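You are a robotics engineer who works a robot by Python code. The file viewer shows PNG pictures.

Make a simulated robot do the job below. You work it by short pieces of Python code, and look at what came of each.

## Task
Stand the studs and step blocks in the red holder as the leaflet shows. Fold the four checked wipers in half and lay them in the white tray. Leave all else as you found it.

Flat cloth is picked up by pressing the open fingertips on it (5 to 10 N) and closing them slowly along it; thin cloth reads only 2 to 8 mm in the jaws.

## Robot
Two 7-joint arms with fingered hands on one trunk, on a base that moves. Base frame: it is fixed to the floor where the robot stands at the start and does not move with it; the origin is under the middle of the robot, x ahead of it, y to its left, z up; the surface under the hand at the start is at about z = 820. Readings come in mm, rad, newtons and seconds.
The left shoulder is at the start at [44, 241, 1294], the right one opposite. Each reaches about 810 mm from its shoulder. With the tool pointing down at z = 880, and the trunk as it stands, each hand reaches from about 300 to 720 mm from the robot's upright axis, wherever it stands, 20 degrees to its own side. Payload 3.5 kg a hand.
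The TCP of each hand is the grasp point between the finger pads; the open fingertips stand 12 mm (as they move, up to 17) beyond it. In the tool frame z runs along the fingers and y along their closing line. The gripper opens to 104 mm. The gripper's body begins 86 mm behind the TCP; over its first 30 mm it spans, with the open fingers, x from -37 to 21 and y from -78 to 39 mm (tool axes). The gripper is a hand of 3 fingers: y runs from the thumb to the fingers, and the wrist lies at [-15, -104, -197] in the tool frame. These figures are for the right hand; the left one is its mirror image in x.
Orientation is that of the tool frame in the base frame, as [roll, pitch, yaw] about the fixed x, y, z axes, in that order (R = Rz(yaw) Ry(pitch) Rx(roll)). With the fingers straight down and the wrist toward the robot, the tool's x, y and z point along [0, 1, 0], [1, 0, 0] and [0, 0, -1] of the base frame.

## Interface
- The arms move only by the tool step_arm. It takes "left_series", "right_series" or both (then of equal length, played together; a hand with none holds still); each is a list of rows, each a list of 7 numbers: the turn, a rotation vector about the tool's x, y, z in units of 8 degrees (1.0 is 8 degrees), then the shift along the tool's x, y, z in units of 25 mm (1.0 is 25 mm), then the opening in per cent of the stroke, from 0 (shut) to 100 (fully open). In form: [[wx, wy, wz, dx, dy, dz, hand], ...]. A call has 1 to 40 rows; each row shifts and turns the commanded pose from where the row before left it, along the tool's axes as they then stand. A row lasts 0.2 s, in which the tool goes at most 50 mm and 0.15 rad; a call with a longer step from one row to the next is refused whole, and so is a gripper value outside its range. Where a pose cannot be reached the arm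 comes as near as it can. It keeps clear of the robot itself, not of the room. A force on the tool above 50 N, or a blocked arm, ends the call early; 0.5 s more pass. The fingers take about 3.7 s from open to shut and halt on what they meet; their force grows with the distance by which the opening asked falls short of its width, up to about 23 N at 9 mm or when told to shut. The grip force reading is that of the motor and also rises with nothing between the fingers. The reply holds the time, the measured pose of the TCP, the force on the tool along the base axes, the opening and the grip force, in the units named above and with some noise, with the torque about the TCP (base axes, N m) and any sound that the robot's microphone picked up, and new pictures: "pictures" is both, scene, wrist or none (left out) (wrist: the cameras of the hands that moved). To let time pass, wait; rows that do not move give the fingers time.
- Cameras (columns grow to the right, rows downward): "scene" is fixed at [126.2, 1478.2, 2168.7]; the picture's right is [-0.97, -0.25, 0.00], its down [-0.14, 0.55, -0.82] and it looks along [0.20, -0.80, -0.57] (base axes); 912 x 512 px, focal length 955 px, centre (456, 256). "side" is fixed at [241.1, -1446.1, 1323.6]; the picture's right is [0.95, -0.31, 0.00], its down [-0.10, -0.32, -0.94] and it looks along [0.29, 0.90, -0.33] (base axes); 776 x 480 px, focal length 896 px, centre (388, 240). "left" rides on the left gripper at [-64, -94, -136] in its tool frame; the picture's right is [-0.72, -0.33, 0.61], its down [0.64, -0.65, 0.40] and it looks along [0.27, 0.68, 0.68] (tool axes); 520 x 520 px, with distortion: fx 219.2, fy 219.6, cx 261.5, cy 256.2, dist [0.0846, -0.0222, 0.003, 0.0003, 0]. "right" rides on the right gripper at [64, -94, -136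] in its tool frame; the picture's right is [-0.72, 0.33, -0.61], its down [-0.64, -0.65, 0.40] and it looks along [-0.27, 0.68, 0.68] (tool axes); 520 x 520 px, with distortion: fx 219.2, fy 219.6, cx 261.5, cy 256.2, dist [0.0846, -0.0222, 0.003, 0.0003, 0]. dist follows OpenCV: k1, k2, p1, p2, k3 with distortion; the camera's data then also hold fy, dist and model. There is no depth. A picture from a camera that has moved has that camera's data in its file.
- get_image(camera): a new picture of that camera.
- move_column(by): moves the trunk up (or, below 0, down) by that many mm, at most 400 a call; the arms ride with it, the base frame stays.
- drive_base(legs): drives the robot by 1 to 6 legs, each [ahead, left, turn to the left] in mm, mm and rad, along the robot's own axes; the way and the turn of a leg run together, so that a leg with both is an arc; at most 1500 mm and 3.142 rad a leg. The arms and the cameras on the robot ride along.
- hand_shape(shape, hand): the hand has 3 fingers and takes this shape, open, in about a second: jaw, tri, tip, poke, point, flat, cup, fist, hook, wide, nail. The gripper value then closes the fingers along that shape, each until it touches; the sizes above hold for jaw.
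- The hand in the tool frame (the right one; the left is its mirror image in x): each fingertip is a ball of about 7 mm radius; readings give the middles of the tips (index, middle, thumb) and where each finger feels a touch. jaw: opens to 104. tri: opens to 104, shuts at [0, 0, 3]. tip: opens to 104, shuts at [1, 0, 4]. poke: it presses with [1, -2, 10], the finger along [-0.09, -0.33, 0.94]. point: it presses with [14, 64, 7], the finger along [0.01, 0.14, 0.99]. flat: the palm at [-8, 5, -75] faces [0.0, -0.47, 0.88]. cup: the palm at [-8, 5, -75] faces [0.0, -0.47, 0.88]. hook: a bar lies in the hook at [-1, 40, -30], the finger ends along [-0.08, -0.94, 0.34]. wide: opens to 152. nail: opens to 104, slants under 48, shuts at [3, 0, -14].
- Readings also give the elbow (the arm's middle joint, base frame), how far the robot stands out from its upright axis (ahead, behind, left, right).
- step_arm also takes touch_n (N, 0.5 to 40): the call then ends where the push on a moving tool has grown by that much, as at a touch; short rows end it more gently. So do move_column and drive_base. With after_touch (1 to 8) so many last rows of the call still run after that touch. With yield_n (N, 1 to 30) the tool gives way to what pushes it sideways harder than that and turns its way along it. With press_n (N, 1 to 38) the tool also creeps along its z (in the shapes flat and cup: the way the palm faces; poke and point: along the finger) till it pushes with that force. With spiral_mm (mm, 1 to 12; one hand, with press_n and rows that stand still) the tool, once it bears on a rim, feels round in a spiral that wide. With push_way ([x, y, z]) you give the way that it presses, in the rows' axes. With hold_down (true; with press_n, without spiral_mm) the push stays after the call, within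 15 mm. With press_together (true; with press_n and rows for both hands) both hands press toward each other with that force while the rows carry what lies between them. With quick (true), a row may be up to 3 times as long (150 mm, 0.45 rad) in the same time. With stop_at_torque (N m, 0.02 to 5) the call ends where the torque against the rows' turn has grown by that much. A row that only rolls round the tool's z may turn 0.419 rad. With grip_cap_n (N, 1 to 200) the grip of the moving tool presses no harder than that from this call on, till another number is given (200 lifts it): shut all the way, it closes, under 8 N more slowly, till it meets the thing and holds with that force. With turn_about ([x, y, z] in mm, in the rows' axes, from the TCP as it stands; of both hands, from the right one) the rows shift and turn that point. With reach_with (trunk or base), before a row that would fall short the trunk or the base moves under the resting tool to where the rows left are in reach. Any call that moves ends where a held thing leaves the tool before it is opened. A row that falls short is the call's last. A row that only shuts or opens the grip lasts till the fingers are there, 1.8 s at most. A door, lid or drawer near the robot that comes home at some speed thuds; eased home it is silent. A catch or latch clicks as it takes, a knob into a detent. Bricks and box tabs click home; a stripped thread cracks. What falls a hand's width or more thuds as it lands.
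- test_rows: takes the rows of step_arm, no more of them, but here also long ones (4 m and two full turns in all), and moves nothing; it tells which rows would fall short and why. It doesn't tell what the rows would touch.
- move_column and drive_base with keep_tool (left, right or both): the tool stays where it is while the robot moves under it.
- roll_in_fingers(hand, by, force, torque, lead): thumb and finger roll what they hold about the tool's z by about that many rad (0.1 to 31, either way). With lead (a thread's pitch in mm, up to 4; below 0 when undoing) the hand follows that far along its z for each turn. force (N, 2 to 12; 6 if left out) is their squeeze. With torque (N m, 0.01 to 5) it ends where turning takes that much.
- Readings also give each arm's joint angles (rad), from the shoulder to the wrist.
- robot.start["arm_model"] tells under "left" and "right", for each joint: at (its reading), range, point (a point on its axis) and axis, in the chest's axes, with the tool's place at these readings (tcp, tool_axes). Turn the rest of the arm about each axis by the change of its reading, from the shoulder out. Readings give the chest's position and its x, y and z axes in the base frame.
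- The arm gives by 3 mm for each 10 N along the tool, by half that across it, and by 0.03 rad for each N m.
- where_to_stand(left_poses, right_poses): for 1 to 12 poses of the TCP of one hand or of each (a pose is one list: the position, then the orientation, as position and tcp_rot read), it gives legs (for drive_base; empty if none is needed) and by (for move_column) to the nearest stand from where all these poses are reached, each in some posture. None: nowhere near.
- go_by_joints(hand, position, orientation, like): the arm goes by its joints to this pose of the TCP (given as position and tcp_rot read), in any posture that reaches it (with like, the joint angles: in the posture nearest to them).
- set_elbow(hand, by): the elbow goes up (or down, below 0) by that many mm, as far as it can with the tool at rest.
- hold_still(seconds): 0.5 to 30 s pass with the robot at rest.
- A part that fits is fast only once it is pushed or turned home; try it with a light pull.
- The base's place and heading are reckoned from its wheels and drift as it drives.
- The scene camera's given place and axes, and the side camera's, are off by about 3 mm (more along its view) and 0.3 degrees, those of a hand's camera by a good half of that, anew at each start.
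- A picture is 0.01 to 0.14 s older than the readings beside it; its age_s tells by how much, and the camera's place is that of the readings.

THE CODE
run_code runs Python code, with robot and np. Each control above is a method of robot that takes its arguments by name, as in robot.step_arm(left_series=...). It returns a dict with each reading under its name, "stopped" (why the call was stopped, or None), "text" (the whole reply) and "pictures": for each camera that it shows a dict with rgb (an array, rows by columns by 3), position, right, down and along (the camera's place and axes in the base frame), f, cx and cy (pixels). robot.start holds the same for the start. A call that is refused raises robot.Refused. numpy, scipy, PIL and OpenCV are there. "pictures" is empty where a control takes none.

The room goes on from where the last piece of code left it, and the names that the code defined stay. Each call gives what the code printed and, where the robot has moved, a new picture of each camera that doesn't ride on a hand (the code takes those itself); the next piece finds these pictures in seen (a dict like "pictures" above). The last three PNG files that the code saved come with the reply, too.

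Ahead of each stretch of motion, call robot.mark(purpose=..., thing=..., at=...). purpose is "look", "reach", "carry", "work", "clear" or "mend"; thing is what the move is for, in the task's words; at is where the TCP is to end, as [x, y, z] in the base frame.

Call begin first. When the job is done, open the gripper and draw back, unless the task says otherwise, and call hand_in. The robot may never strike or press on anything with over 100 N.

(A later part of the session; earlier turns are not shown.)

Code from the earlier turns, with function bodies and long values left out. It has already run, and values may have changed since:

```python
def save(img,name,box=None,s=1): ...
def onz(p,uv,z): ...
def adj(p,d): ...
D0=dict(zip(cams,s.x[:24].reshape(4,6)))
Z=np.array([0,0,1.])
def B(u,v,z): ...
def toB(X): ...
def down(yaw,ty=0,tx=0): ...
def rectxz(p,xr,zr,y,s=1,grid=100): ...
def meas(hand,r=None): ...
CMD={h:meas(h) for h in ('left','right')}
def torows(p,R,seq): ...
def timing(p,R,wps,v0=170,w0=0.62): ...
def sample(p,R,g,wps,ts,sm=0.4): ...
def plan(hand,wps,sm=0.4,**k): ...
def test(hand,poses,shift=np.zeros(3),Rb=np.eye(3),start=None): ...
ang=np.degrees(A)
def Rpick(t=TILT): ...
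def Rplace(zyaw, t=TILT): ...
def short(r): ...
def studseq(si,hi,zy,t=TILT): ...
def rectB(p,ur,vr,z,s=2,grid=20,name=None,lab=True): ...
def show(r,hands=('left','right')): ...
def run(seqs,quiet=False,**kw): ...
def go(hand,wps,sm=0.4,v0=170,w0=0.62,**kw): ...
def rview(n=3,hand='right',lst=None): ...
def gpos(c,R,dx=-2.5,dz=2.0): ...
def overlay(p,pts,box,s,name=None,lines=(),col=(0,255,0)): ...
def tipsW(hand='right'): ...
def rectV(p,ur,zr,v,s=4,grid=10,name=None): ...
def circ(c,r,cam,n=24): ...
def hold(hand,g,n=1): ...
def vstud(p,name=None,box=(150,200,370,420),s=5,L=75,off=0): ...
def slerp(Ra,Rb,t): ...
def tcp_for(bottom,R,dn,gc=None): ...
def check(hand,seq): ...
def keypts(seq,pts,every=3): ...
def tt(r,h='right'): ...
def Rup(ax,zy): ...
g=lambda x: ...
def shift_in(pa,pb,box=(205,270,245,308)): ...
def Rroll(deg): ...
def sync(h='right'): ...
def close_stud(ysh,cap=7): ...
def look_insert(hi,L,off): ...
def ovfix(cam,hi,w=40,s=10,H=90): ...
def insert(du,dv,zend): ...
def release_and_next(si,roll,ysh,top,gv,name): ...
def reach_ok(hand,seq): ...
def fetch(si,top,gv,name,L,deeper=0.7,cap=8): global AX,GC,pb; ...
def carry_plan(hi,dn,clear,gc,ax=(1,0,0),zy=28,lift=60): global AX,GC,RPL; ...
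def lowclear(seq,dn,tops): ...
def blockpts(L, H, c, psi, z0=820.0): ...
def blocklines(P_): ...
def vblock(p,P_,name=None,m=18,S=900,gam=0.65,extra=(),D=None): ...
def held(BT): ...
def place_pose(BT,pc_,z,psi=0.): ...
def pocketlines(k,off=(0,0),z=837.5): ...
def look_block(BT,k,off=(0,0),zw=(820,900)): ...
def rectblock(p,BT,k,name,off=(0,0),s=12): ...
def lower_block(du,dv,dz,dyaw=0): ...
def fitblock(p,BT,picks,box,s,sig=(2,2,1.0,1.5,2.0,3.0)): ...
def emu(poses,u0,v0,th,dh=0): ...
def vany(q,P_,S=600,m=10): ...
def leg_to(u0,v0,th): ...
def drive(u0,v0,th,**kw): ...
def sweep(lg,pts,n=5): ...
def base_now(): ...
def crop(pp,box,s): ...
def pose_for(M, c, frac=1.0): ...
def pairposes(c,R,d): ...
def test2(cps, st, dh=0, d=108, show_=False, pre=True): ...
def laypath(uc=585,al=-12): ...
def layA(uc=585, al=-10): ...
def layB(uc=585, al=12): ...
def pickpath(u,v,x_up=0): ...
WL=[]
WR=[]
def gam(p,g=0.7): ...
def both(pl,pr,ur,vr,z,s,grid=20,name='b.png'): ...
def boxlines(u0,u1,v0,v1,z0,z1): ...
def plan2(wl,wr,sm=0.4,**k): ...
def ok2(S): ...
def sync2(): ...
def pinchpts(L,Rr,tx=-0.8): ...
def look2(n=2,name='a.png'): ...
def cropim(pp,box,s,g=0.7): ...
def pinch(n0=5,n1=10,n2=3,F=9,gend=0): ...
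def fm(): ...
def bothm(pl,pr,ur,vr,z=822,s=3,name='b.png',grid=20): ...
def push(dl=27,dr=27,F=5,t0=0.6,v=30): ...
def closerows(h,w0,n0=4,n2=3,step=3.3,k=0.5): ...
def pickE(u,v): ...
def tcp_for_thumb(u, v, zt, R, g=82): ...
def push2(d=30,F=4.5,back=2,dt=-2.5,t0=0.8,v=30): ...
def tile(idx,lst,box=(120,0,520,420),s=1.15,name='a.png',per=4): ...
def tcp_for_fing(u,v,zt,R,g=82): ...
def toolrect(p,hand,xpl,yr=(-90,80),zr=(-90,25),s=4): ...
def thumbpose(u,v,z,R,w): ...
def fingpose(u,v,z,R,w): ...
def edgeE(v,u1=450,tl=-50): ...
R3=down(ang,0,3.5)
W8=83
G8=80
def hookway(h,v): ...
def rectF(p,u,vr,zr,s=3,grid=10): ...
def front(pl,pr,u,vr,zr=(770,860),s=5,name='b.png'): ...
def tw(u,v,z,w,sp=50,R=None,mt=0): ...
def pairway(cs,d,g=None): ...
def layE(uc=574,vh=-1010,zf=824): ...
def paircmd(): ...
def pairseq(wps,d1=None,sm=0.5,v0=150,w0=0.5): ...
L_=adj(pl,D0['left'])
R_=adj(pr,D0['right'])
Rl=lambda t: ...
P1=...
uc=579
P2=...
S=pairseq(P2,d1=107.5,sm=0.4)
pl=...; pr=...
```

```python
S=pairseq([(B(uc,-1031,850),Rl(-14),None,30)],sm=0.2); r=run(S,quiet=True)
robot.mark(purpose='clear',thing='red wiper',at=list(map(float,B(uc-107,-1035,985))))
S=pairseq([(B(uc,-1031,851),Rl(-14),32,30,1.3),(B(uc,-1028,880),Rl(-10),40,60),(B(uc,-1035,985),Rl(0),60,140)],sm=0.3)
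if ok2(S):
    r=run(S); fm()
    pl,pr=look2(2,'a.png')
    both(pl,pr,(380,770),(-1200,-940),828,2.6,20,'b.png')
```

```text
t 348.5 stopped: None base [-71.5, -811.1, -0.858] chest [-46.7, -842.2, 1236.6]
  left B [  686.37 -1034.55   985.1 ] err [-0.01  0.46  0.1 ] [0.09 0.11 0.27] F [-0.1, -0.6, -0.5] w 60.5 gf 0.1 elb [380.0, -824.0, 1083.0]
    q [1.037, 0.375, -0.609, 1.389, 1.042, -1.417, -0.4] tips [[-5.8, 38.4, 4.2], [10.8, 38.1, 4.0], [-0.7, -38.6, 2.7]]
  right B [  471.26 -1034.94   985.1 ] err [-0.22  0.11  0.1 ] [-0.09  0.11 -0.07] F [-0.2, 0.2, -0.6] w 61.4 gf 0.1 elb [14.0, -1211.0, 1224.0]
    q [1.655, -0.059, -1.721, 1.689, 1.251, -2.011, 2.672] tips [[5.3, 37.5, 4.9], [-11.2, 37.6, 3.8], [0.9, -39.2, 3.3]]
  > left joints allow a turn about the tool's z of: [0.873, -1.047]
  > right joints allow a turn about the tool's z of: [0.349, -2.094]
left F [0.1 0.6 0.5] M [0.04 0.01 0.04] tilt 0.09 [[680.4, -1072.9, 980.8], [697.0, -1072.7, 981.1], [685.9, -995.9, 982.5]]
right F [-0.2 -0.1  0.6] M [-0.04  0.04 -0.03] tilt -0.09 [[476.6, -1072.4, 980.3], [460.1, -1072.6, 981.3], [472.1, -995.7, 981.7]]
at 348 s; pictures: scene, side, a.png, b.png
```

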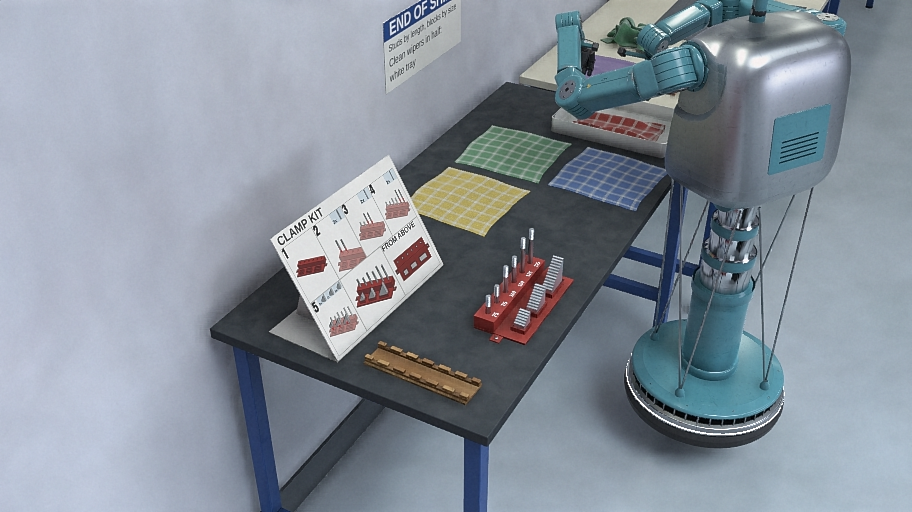

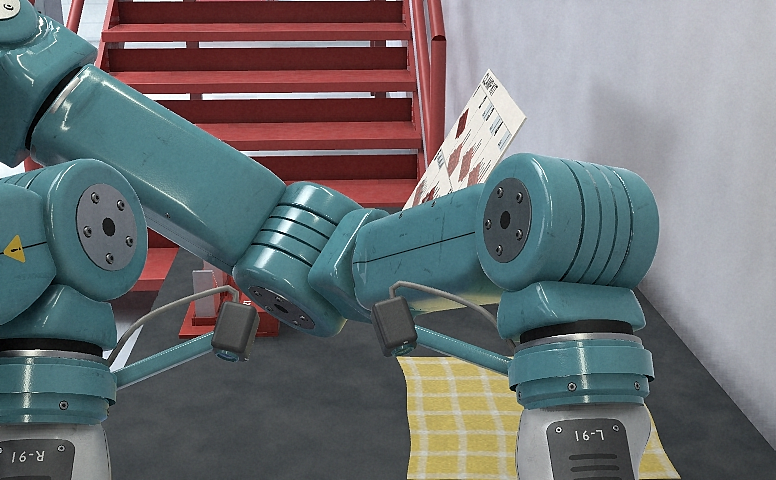

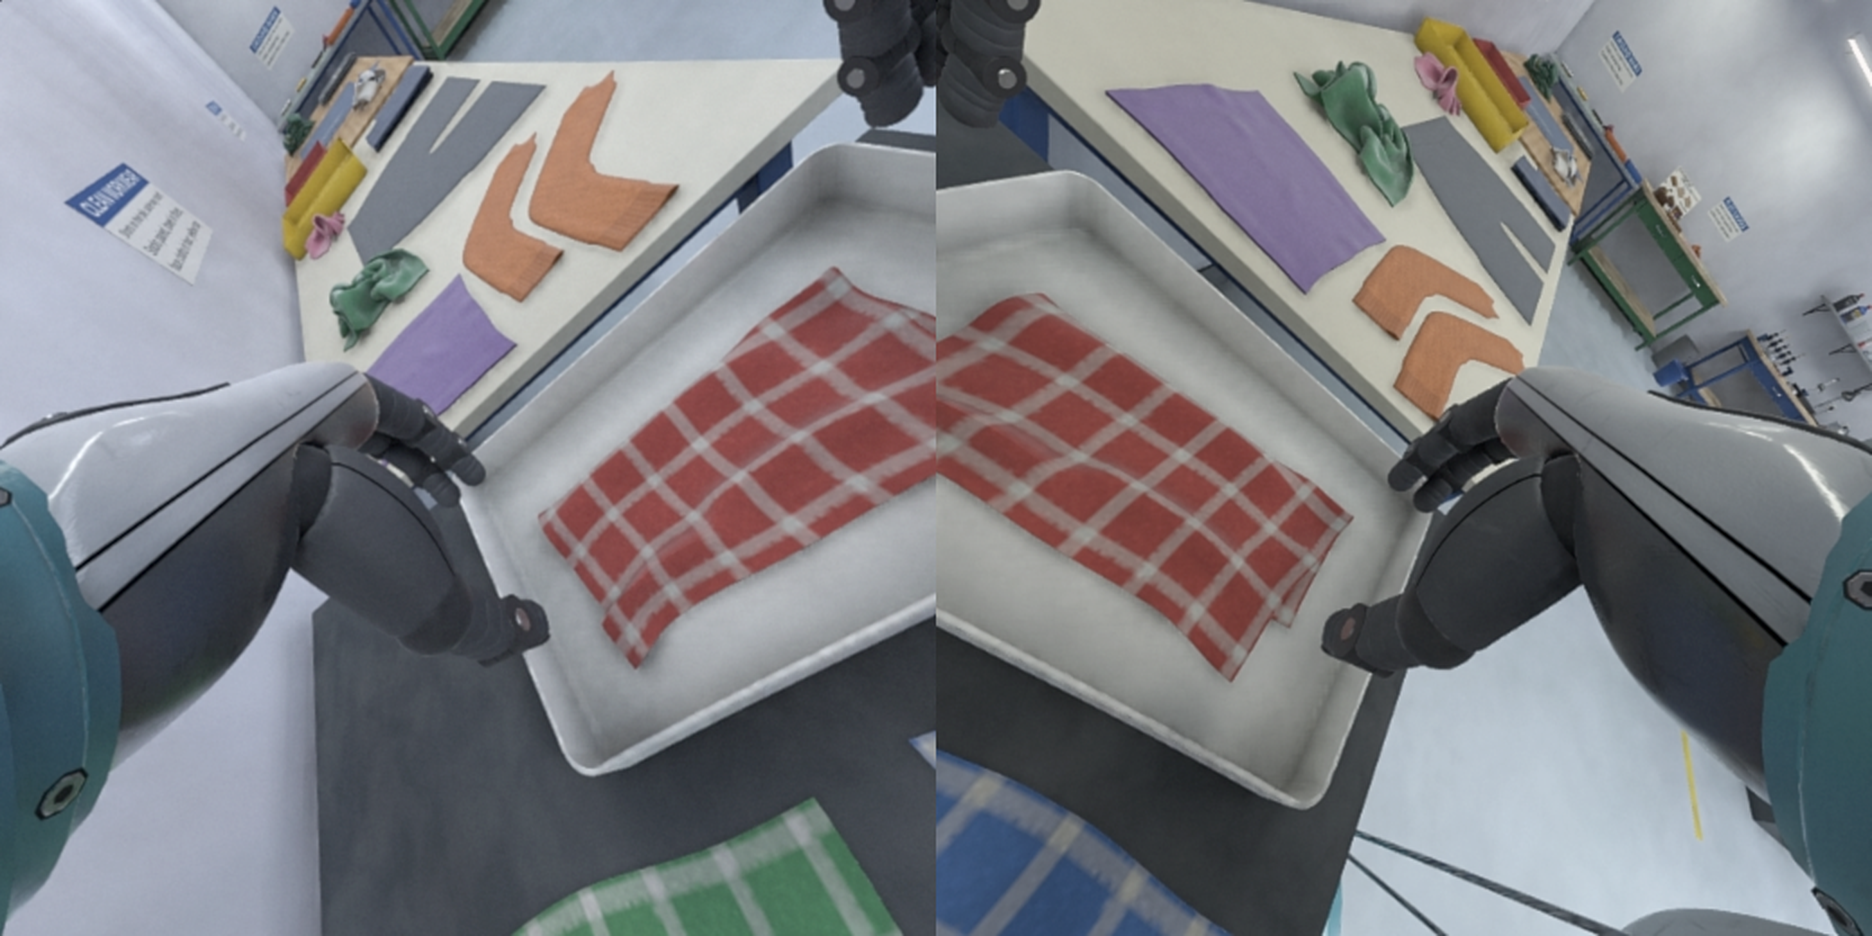

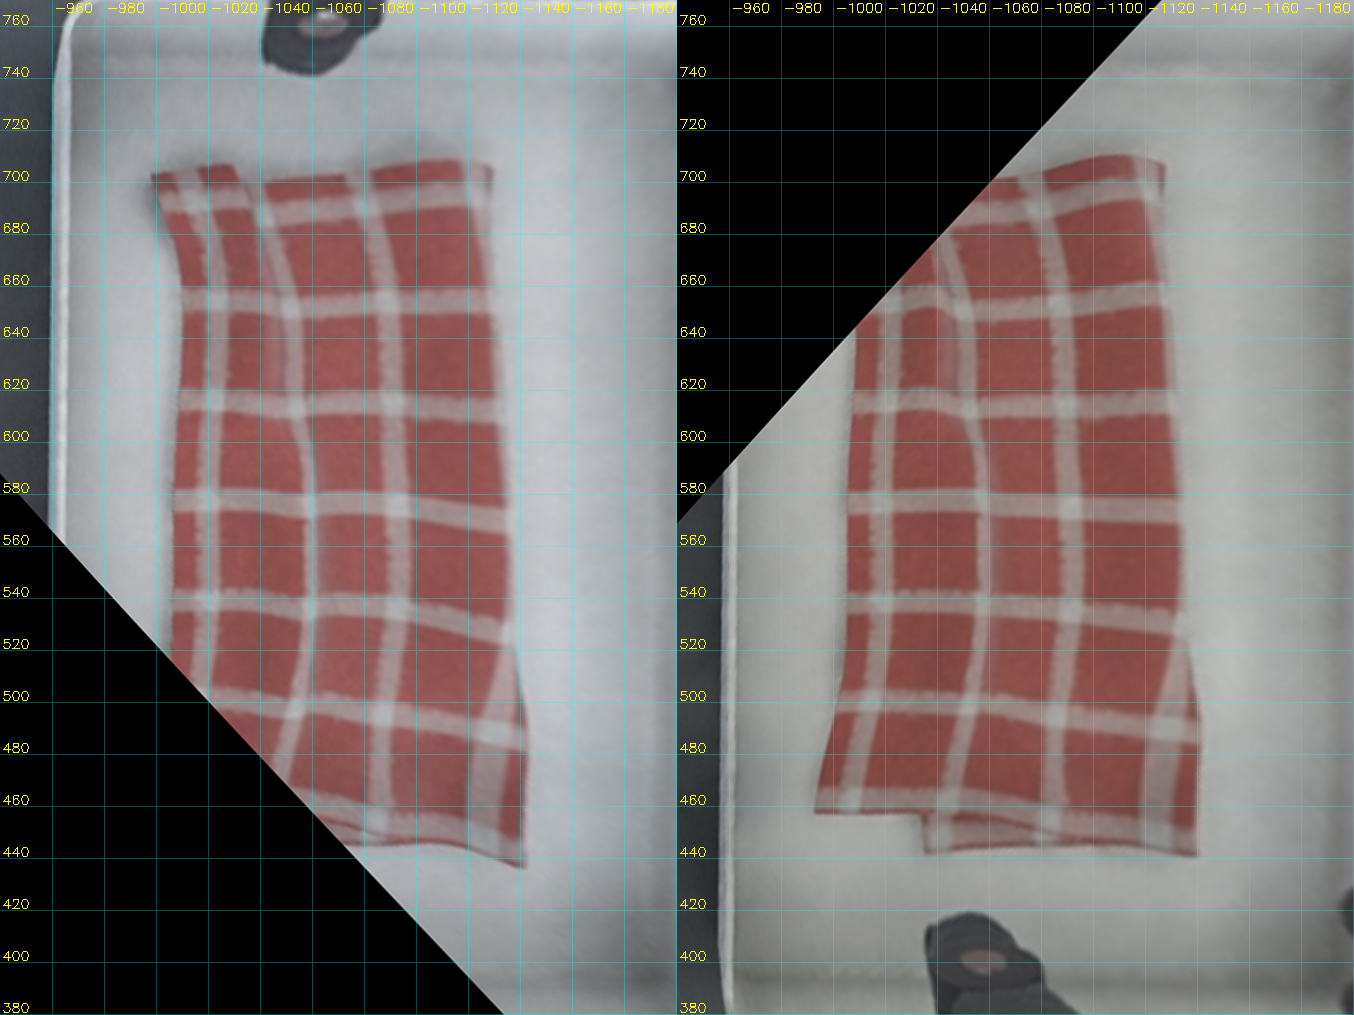

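```python
sync2()
Rm=down(ang-70,0,-2.0); w0=36; w1=64
t0=thumbpose(449,-1049,838,Rm,w0); t1=thumbpose(449,-1049,838,Rm,w1)
robot.mark(purpose='mend',thing='red wiper, even up the corners',at=list(map(float,t1)))
S={'right':plan('right',[(t0+Z*30,Rm,w0/1.04,150),(t0+Z*4,Rm,w0/1.04,60)],0.4)}
if ok2(S):
    r=run(S); fm()
    pr=rview(3,'right',WR); pl=rview(3,'left',WL)
    save(np.hstack([gam(pl,0.8)['rgb'],gam(pr,0.8)['rgb']]),'a.png',None,1.8)
    bothm(pl,pr,(400,600),(-1180,-960),z=826,s=4,name='b.png')
```

```text
t 350.7 stopped: None base [-71.5, -811.1, -0.858] chest [-46.9, -841.9, 1238.1]
  right B [  458.37 -1073.07   845.3 ] err [ 0.56  0.12 -0.41] [ 0.08 -0.12  0.16] F [-0.2, 0.4, -0.1] w 36.8 gf 0.0 elb [-15.0, -1230.0, 1166.0]
    q [1.487, 0.045, -2.059, 1.742, 0.85, -1.665, 2.505] tips [[6.1, 24.5, 4.6], [-11.1, 24.7, 3.7], [0.4, -26.0, 3.8]]
  > right joints allow a turn about the tool's z of: [0.873, -4.887]
left F [-0.3  0.1  0.5] M [-0.04  0.05 -0.01] tilt 0.09 [[680.4, -1073.0, 980.3], [697.0, -1072.8, 980.6], [685.9, -996.0, 982.0]]
right F [-0.2 -0.4  0.1] M [-0.05  0.01 -0.03] tilt -1.92 [[472.5, -1094.2, 841.5], [456.3, -1100.2, 842.5], [450.0, -1048.6, 840.6]]
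at 351 s; pictures: scene, side, a.png, b.png
```

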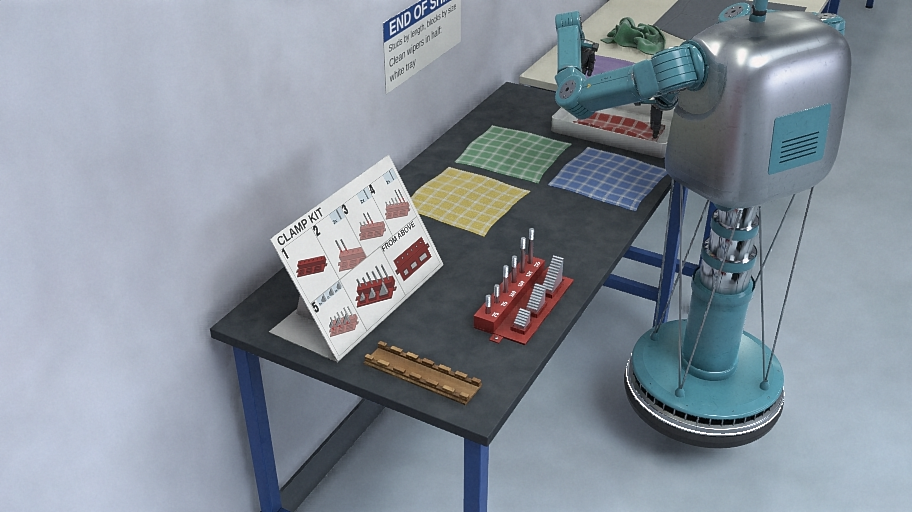

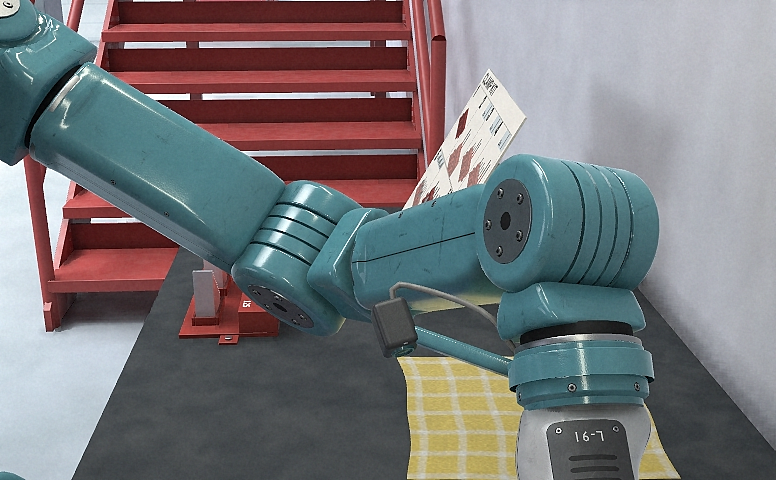

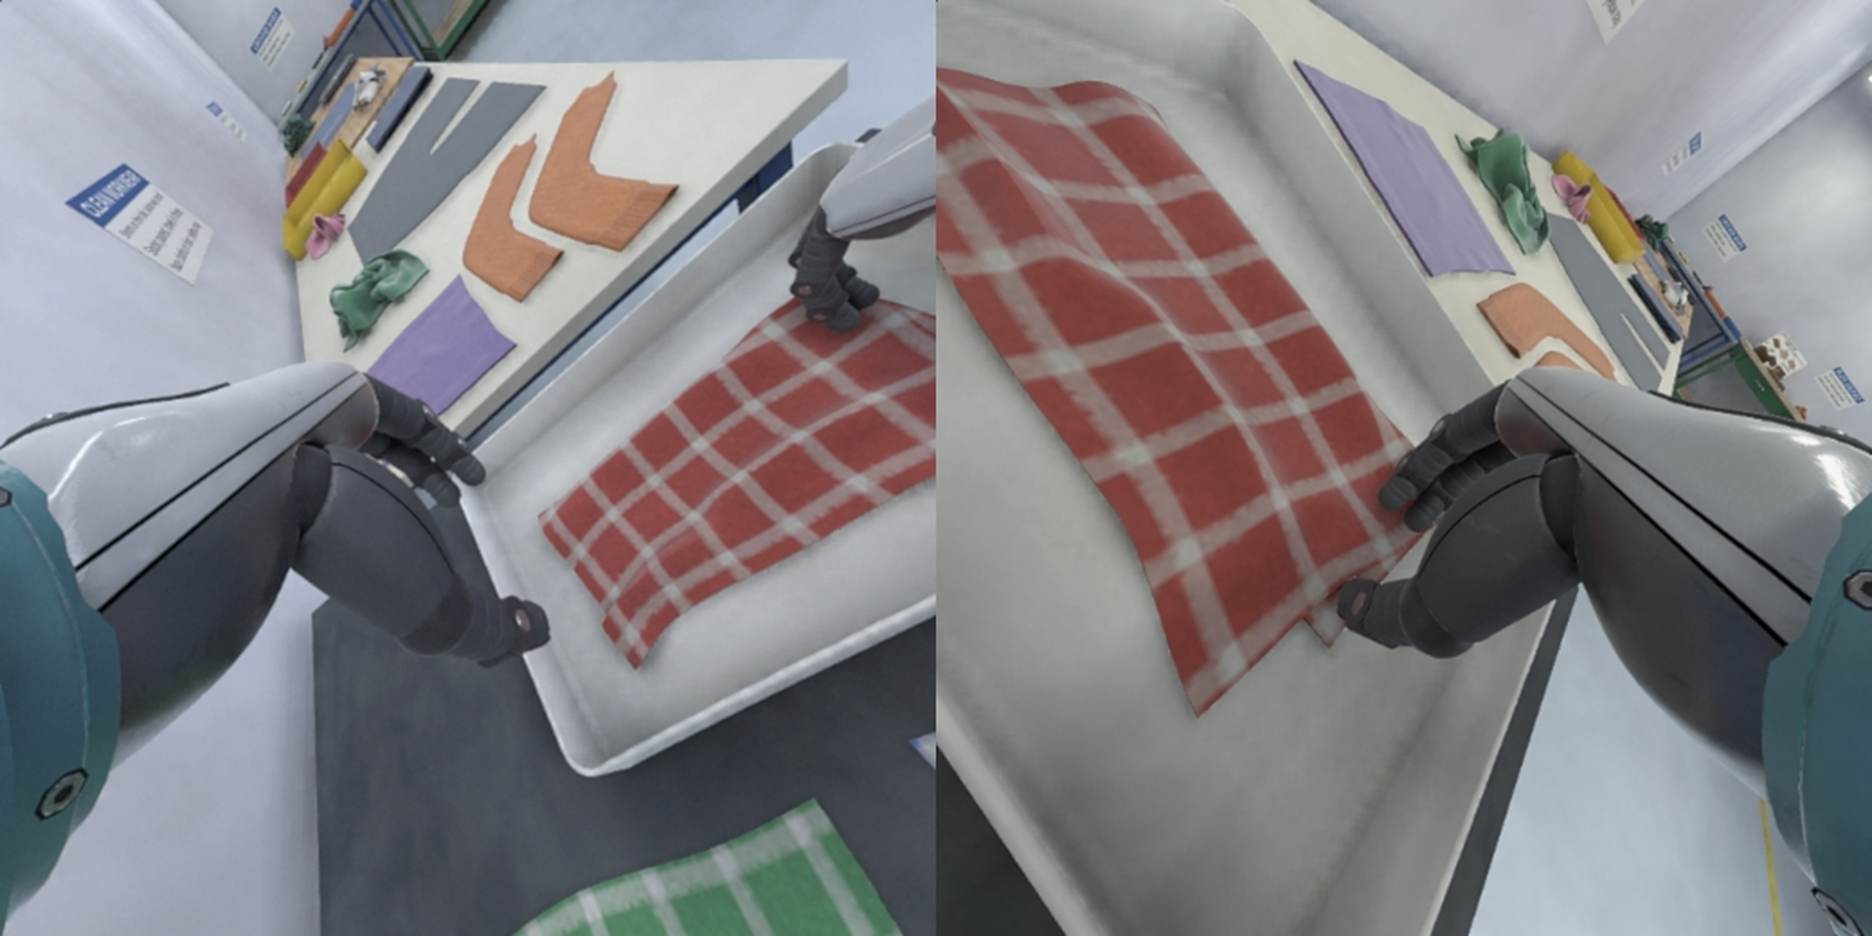

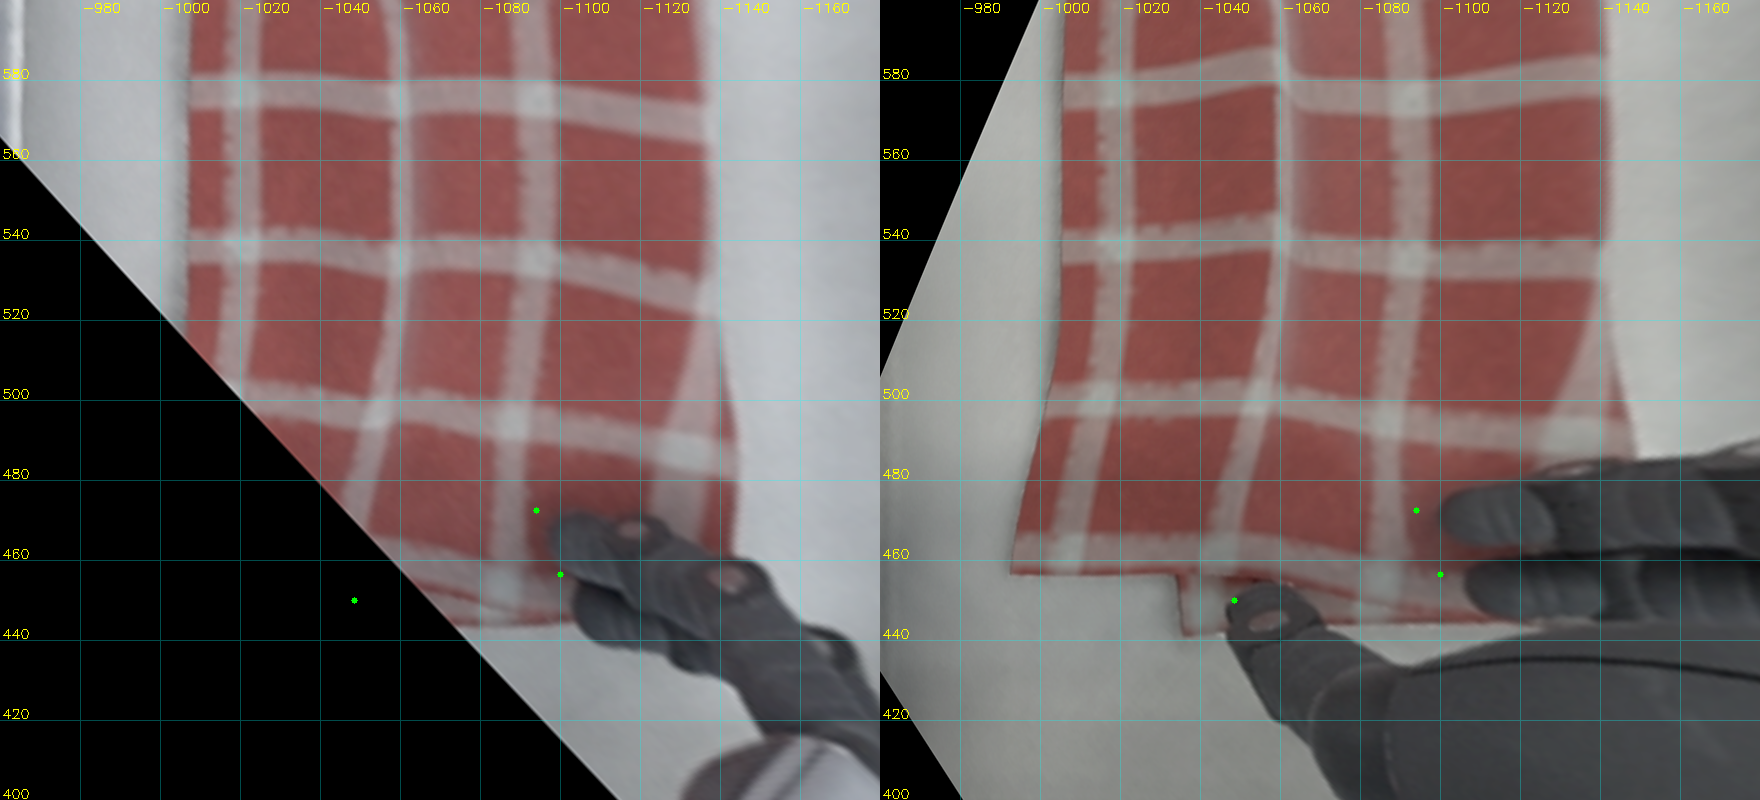

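```python
t0=thumbpose(447.5,-1049,835,Rm,w0); t1=thumbpose(447.5,-1049,835,Rm,w1)
r=go('right',[(t0,Rm,None,30)],sm=0.2,quiet=True)
r=go('right',[(t0,Rm,None,30,1.0),(t1,Rm,w1/1.04,30,1.6),(t1,Rm,None,30,0.3)],sm=0.2,press_n=5); fm()
pr=rview(3,'right',WR); pl=rview(3,'left',WL)
save(np.hstack([gam(pl,0.8)['rgb'],gam(pr,0.8)['rgb']]),'a.png',None,1.8)
bothm(pl,pr,(400,600),(-1180,-960),z=826,s=4,name='b.png')
```

```text
t 355.5 stopped: None base [-71.5, -811.1, -0.858] chest [-47.2, -841.6, 1238.2]
  right B [  461.34 -1085.     837.5 ] err [ 0.56  1.37 -1.69] [ 0.42 -0.01  0.16] F [-0.9, 0.7, 5.6] w 68.2 gf 6.3 elb [-22.0, -1235.0, 1163.0]
    q [1.475, 0.073, -2.066, 1.717, 0.827, -1.628, 2.477] tips [[5.6, 39.2, 3.3], [-10.6, 38.6, 3.8], [-0.3, -43.7, 3.2]]
  > right joints allow a turn about the tool's z of: [1.047, -6.283]
left F [0.2 0.3 0.2] M [ 0.01 -0.    0.02] tilt -0.03 [[680.2, -1072.9, 980.8], [696.8, -1072.7, 981.0], [685.6, -995.9, 982.3]]
right F [-0.8 -0.6 -5.6] M [ 0.2   0.03 -0.05] tilt -1.58 [[479.9, -1120.0, 835.3], [464.5, -1125.0, 834.8], [446.3, -1044.1, 833.1]]
at 355 s; pictures: scene, side, a.png, b.png
```

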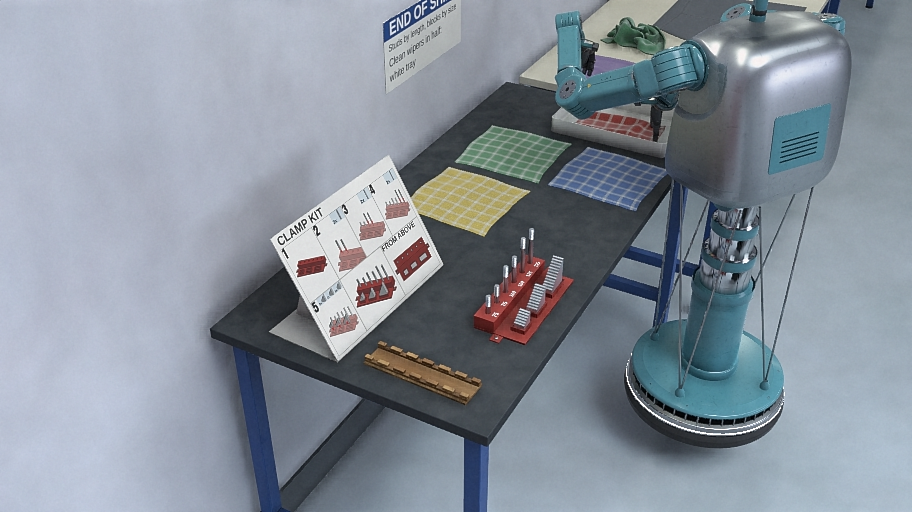

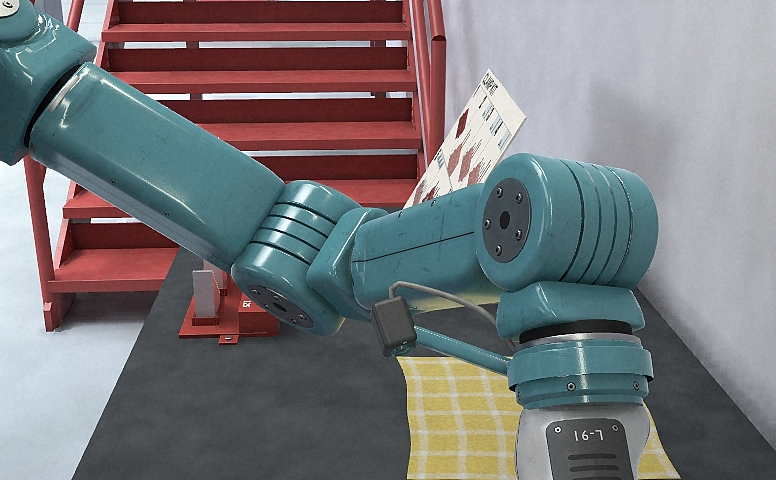

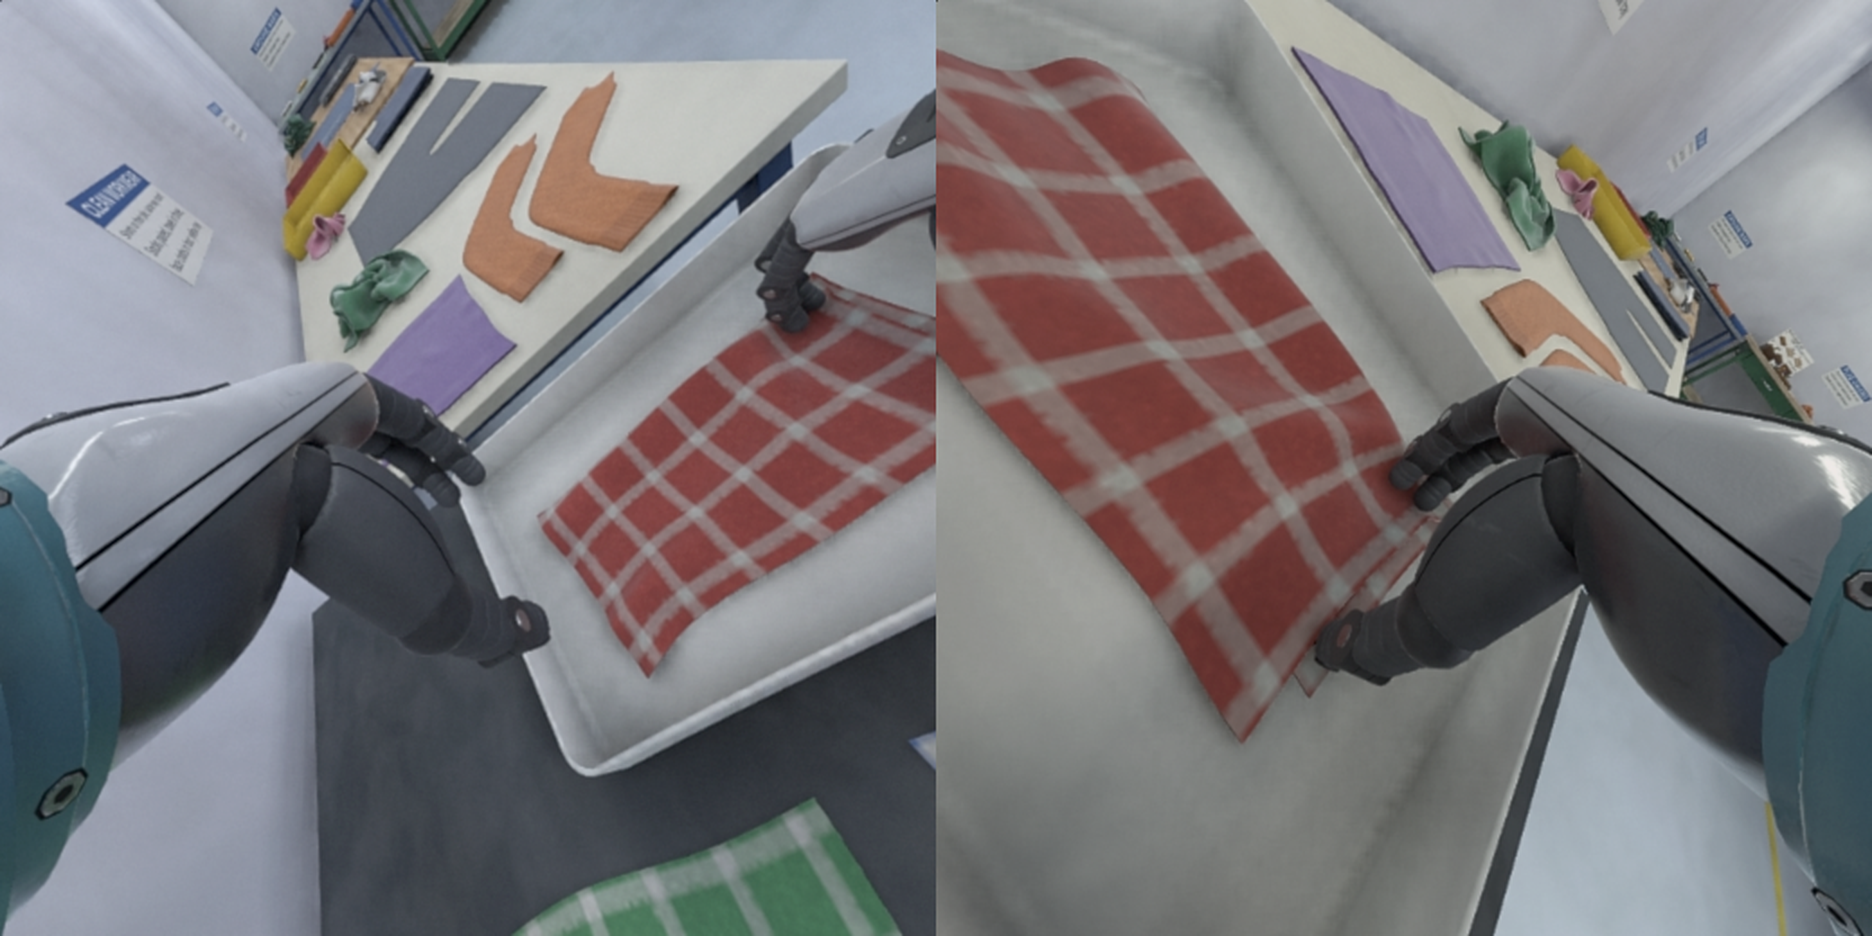

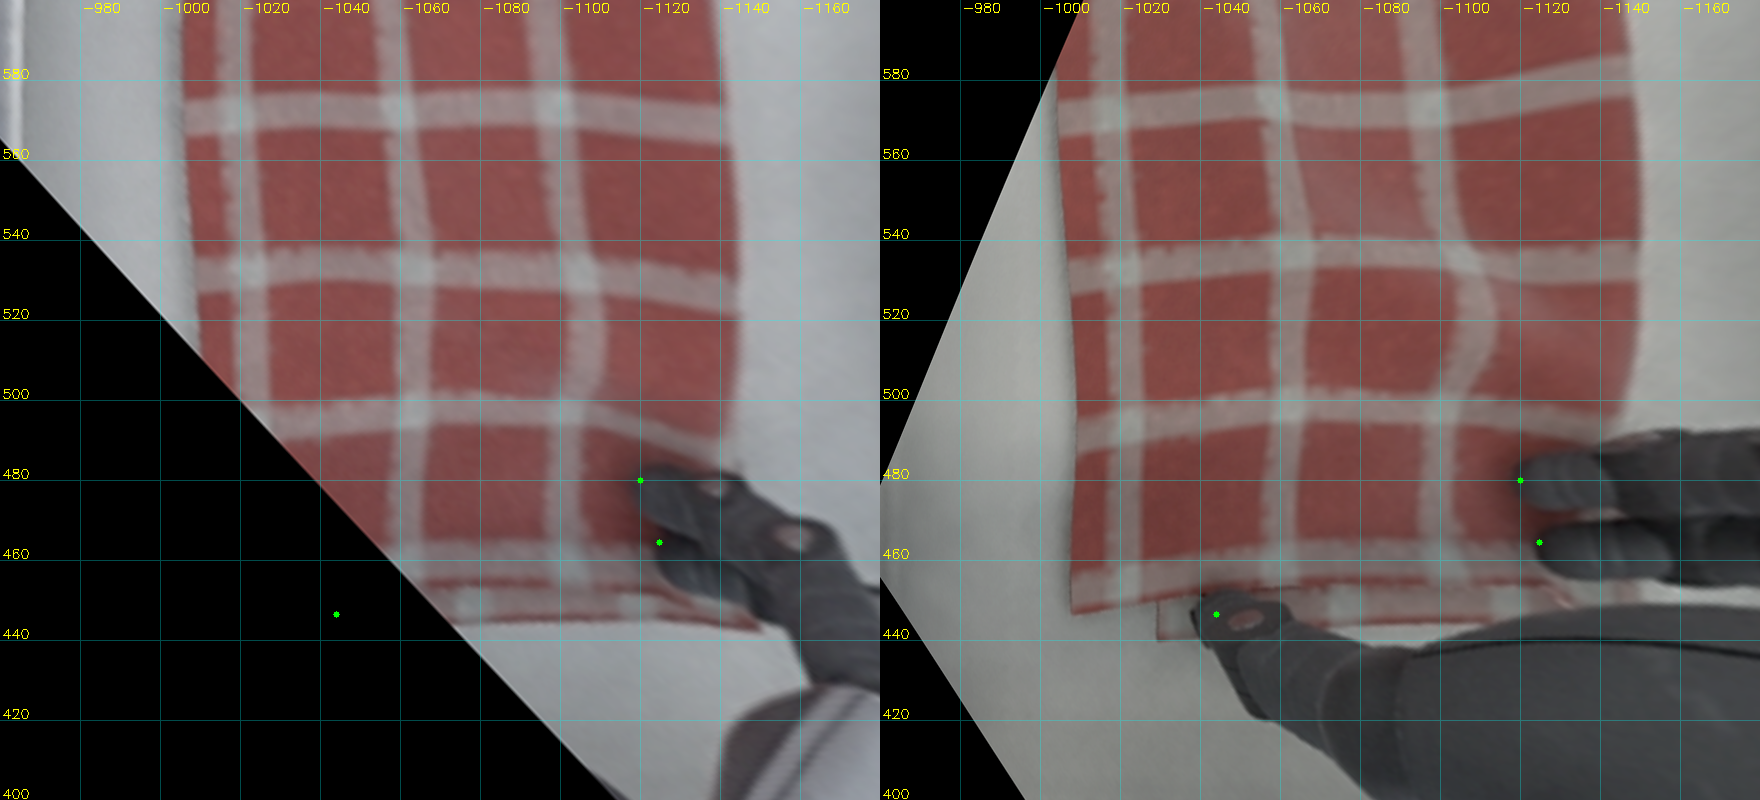

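```python
sync2()
pR,RR=CMD['right']; pL,RL=CMD['left']
SB=(-100,-780,0)
def prepose(uF,vl,vr,st,z=925):
    return {h:emu([(fingpose(uF,v,z,R3,W8),R3)],*st)[0] for h,v in (('left',vl),('right',vr))}
PP=prepose(413,-672,-888,SB)
robot.mark(purpose='clear',thing='red wiper',at=list(map(float,pR+Z*130)))
r=go('right',[(pR+Z*25,RR,None,70),(B(470,-1060,975),down(ang-62,0,0),G8,170)],quiet=True)
pl,pr=look2(2,'a.png')
both(pl,pr,(380,770),(-1200,-940),828,2.6,20,'b.png')
print({h:toB(PP[h][0]).round(0) for h in PP})
```

```text
{'left': array([ 576., -980.,  932.]), 'right': array([  453., -1158.,   932.])}
at 358 s; pictures: scene, side, a.png, b.png
```

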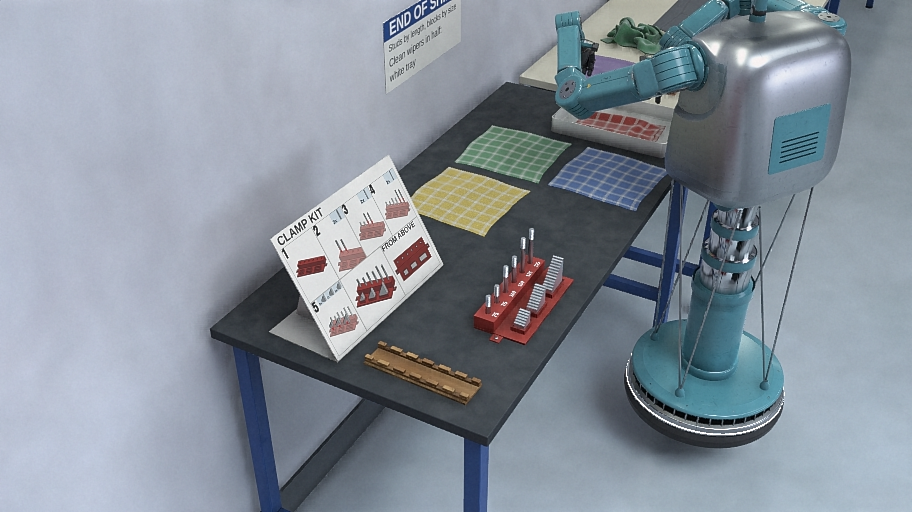

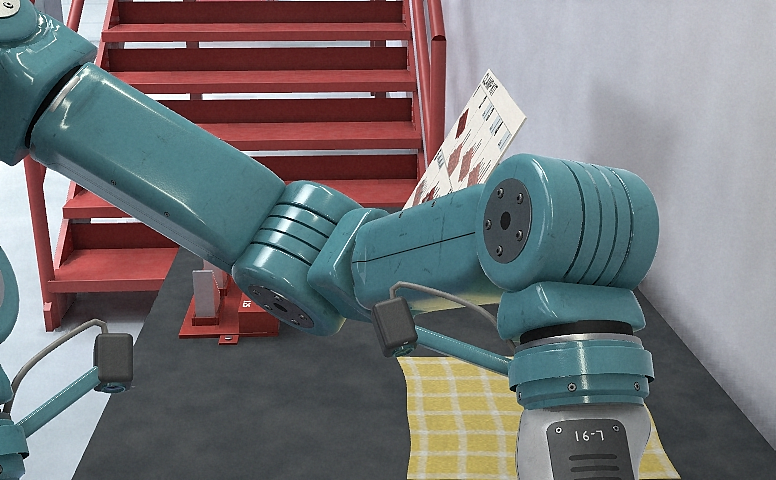

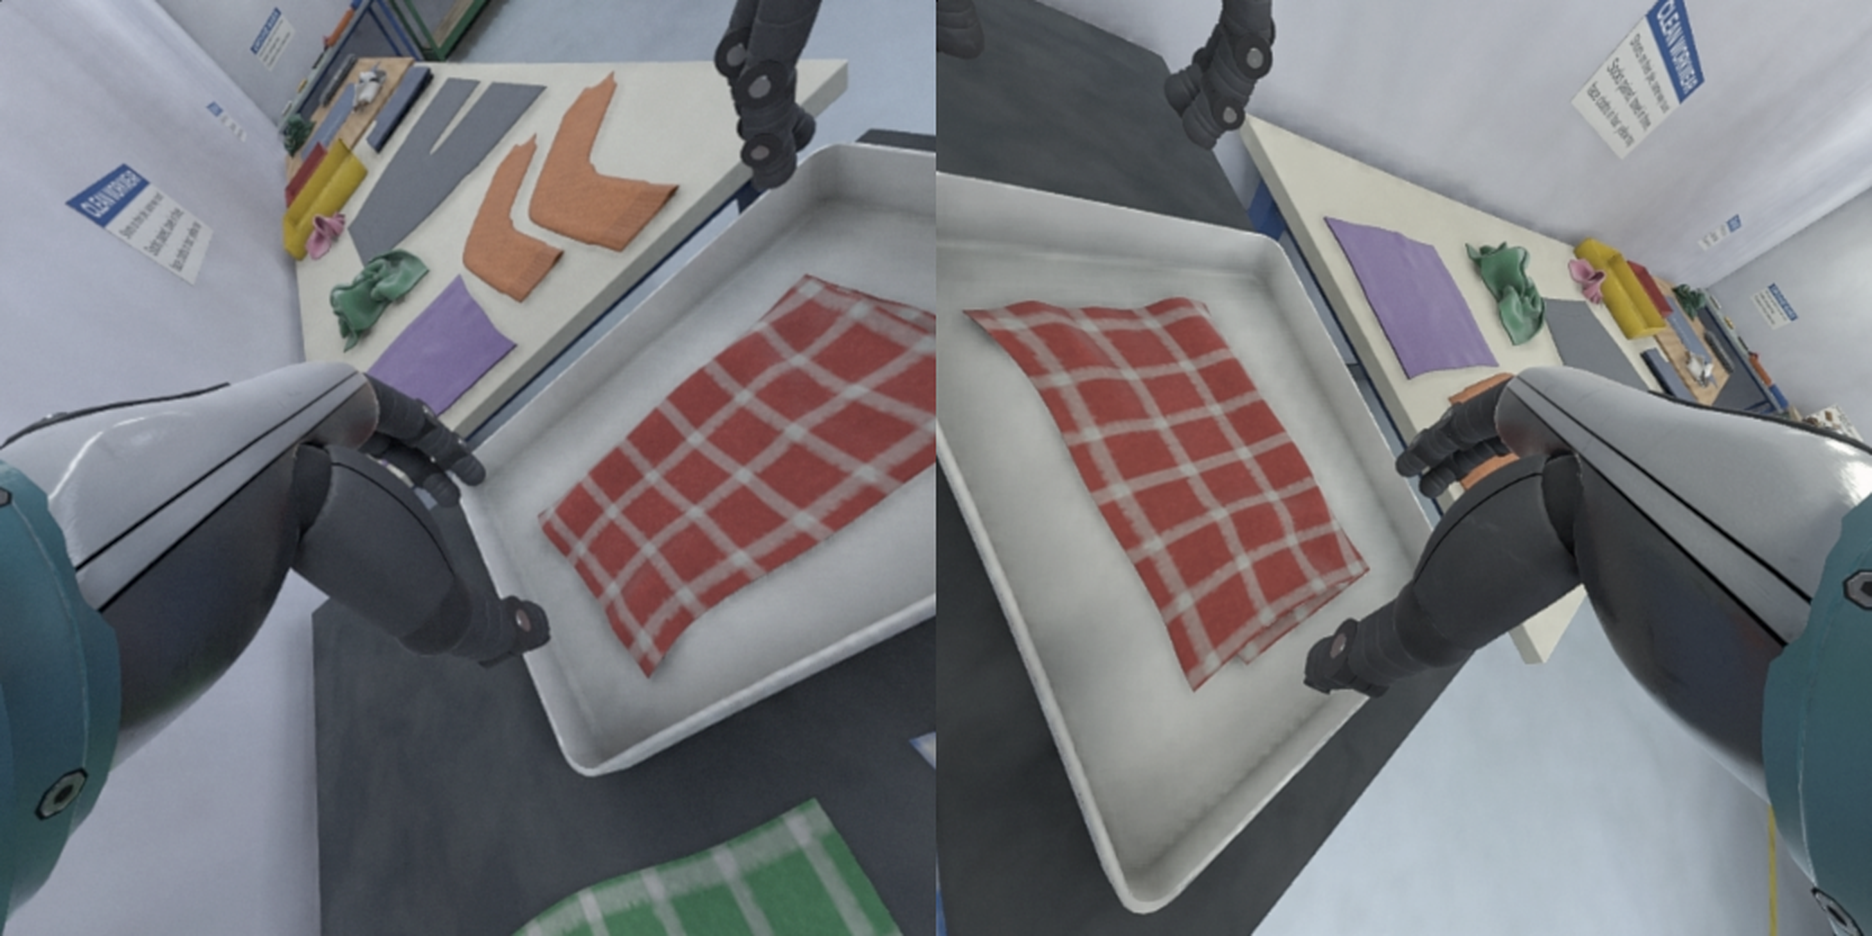

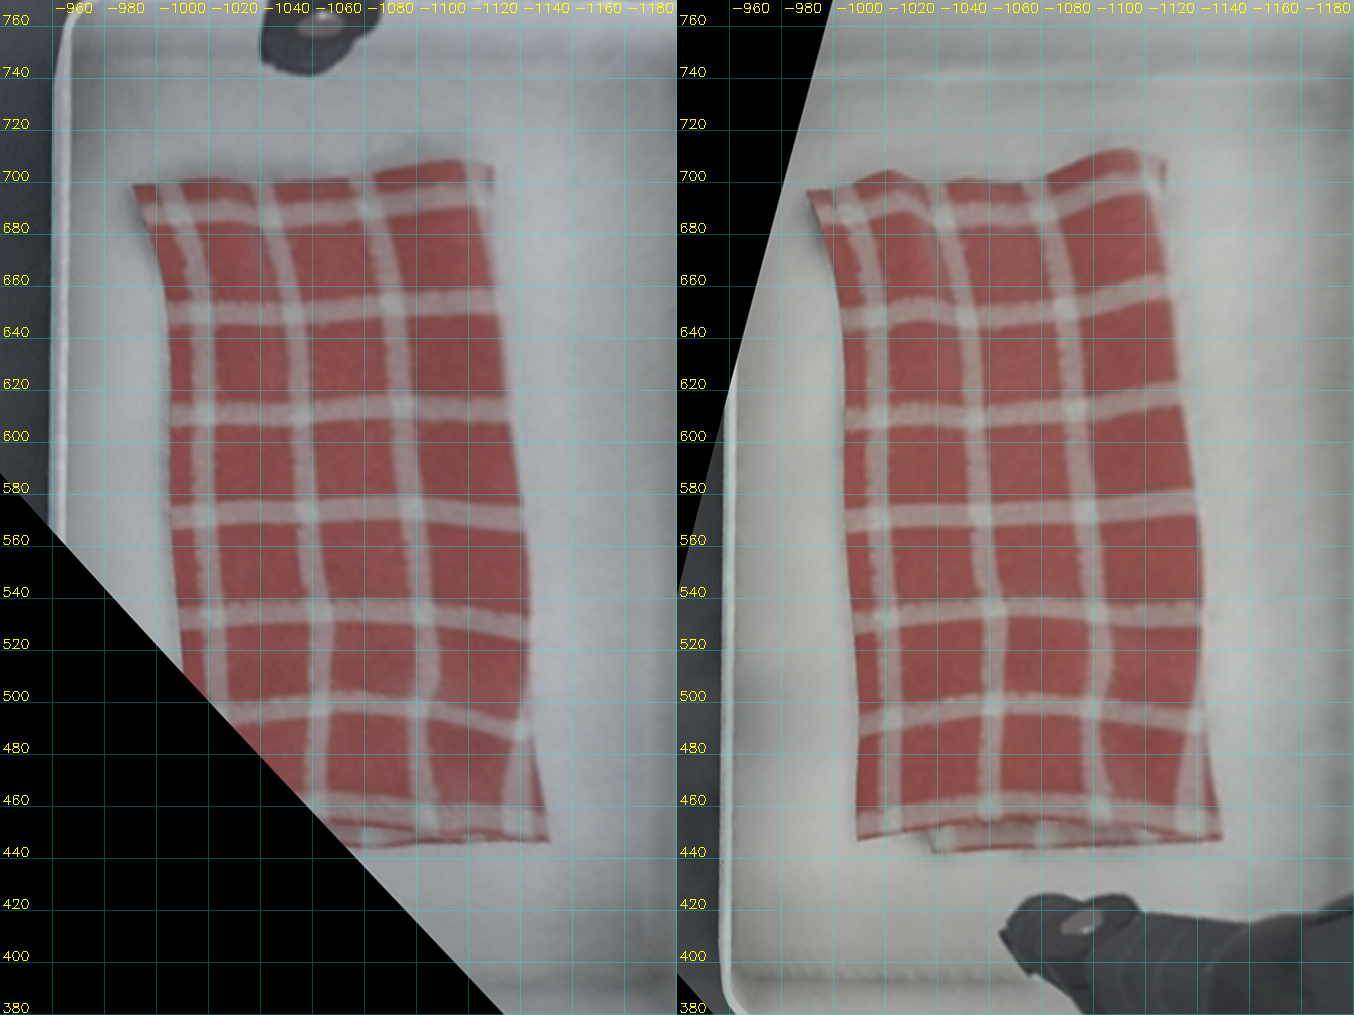

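```python
robot.mark(purpose='reach',thing='blue wiper, near hem',at=list(map(float,fingpose(413,-888,833,R3,W8))))
S=plan2([(PP['left'][0],PP['left'][1],G8)],[(PP['right'][0],PP['right'][1],G8)])
if ok2(S):
    r=run(S,quiet=True)
    r=drive(*SB); fm()
    pl,pr=look2(2,'a.png')
    bothm(pl,pr,(310,660),(-950,-620),z=822,s=2.7,name='b.png')
```

```text
leg [-233.01  -48.36    0.61] -> base [ -95.24 -783.76    0.  ] 0.07330151598648094
t 362.3 stopped: None base [-287.8, -735.2, -0.247] chest [-252.7, -744.7, 1238.6]
  left B [ 367.25 -674.6   932.5 ] err [0. 0. 0.] [0. 0. 0.] F [-0.1, 0.7, -1.2] w 81.6 gf 0.1 elb [11.0, -480.0, 999.0]
    q [0.649, 0.335, -0.724, 2.054, 0.23, -1.791, 0.815] tips [[-6.5, 47.9, 3.4], [11.6, 49.9, 4.0], [-0.6, -49.5, 2.7]]
  right B [ 366.75 -890.66  930.6 ] err [0. 0. 0.] [0. 0. 0.] F [0.4, -0.2, -0.3] w 84.8 gf 0.0 elb [-63.0, -1181.0, 1245.0]
    q [1.751, 0.546, -2.028, 2.056, 0.792, -1.218, 1.759] tips [[5.9, 48.1, 3.9], [-11.5, 47.8, 3.9], [-0.4, -49.9, 3.6]]
left F [ 0.7 -0.2  1.2] M [-0.13 -0.12  0.05] tilt 3.53 [[414.9, -681.0, 926.2], [416.8, -662.9, 925.4], [317.7, -675.4, 932.9]]
right F [-0.1  0.5  0.3] M [ 0.04  0.05 -0.02] tilt 3.01 [[414.6, -884.6, 924.2], [414.3, -902.0, 924.2], [316.7, -891.3, 929.6]]
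at 362 s; pictures: scene, side, a.png, b.png
```

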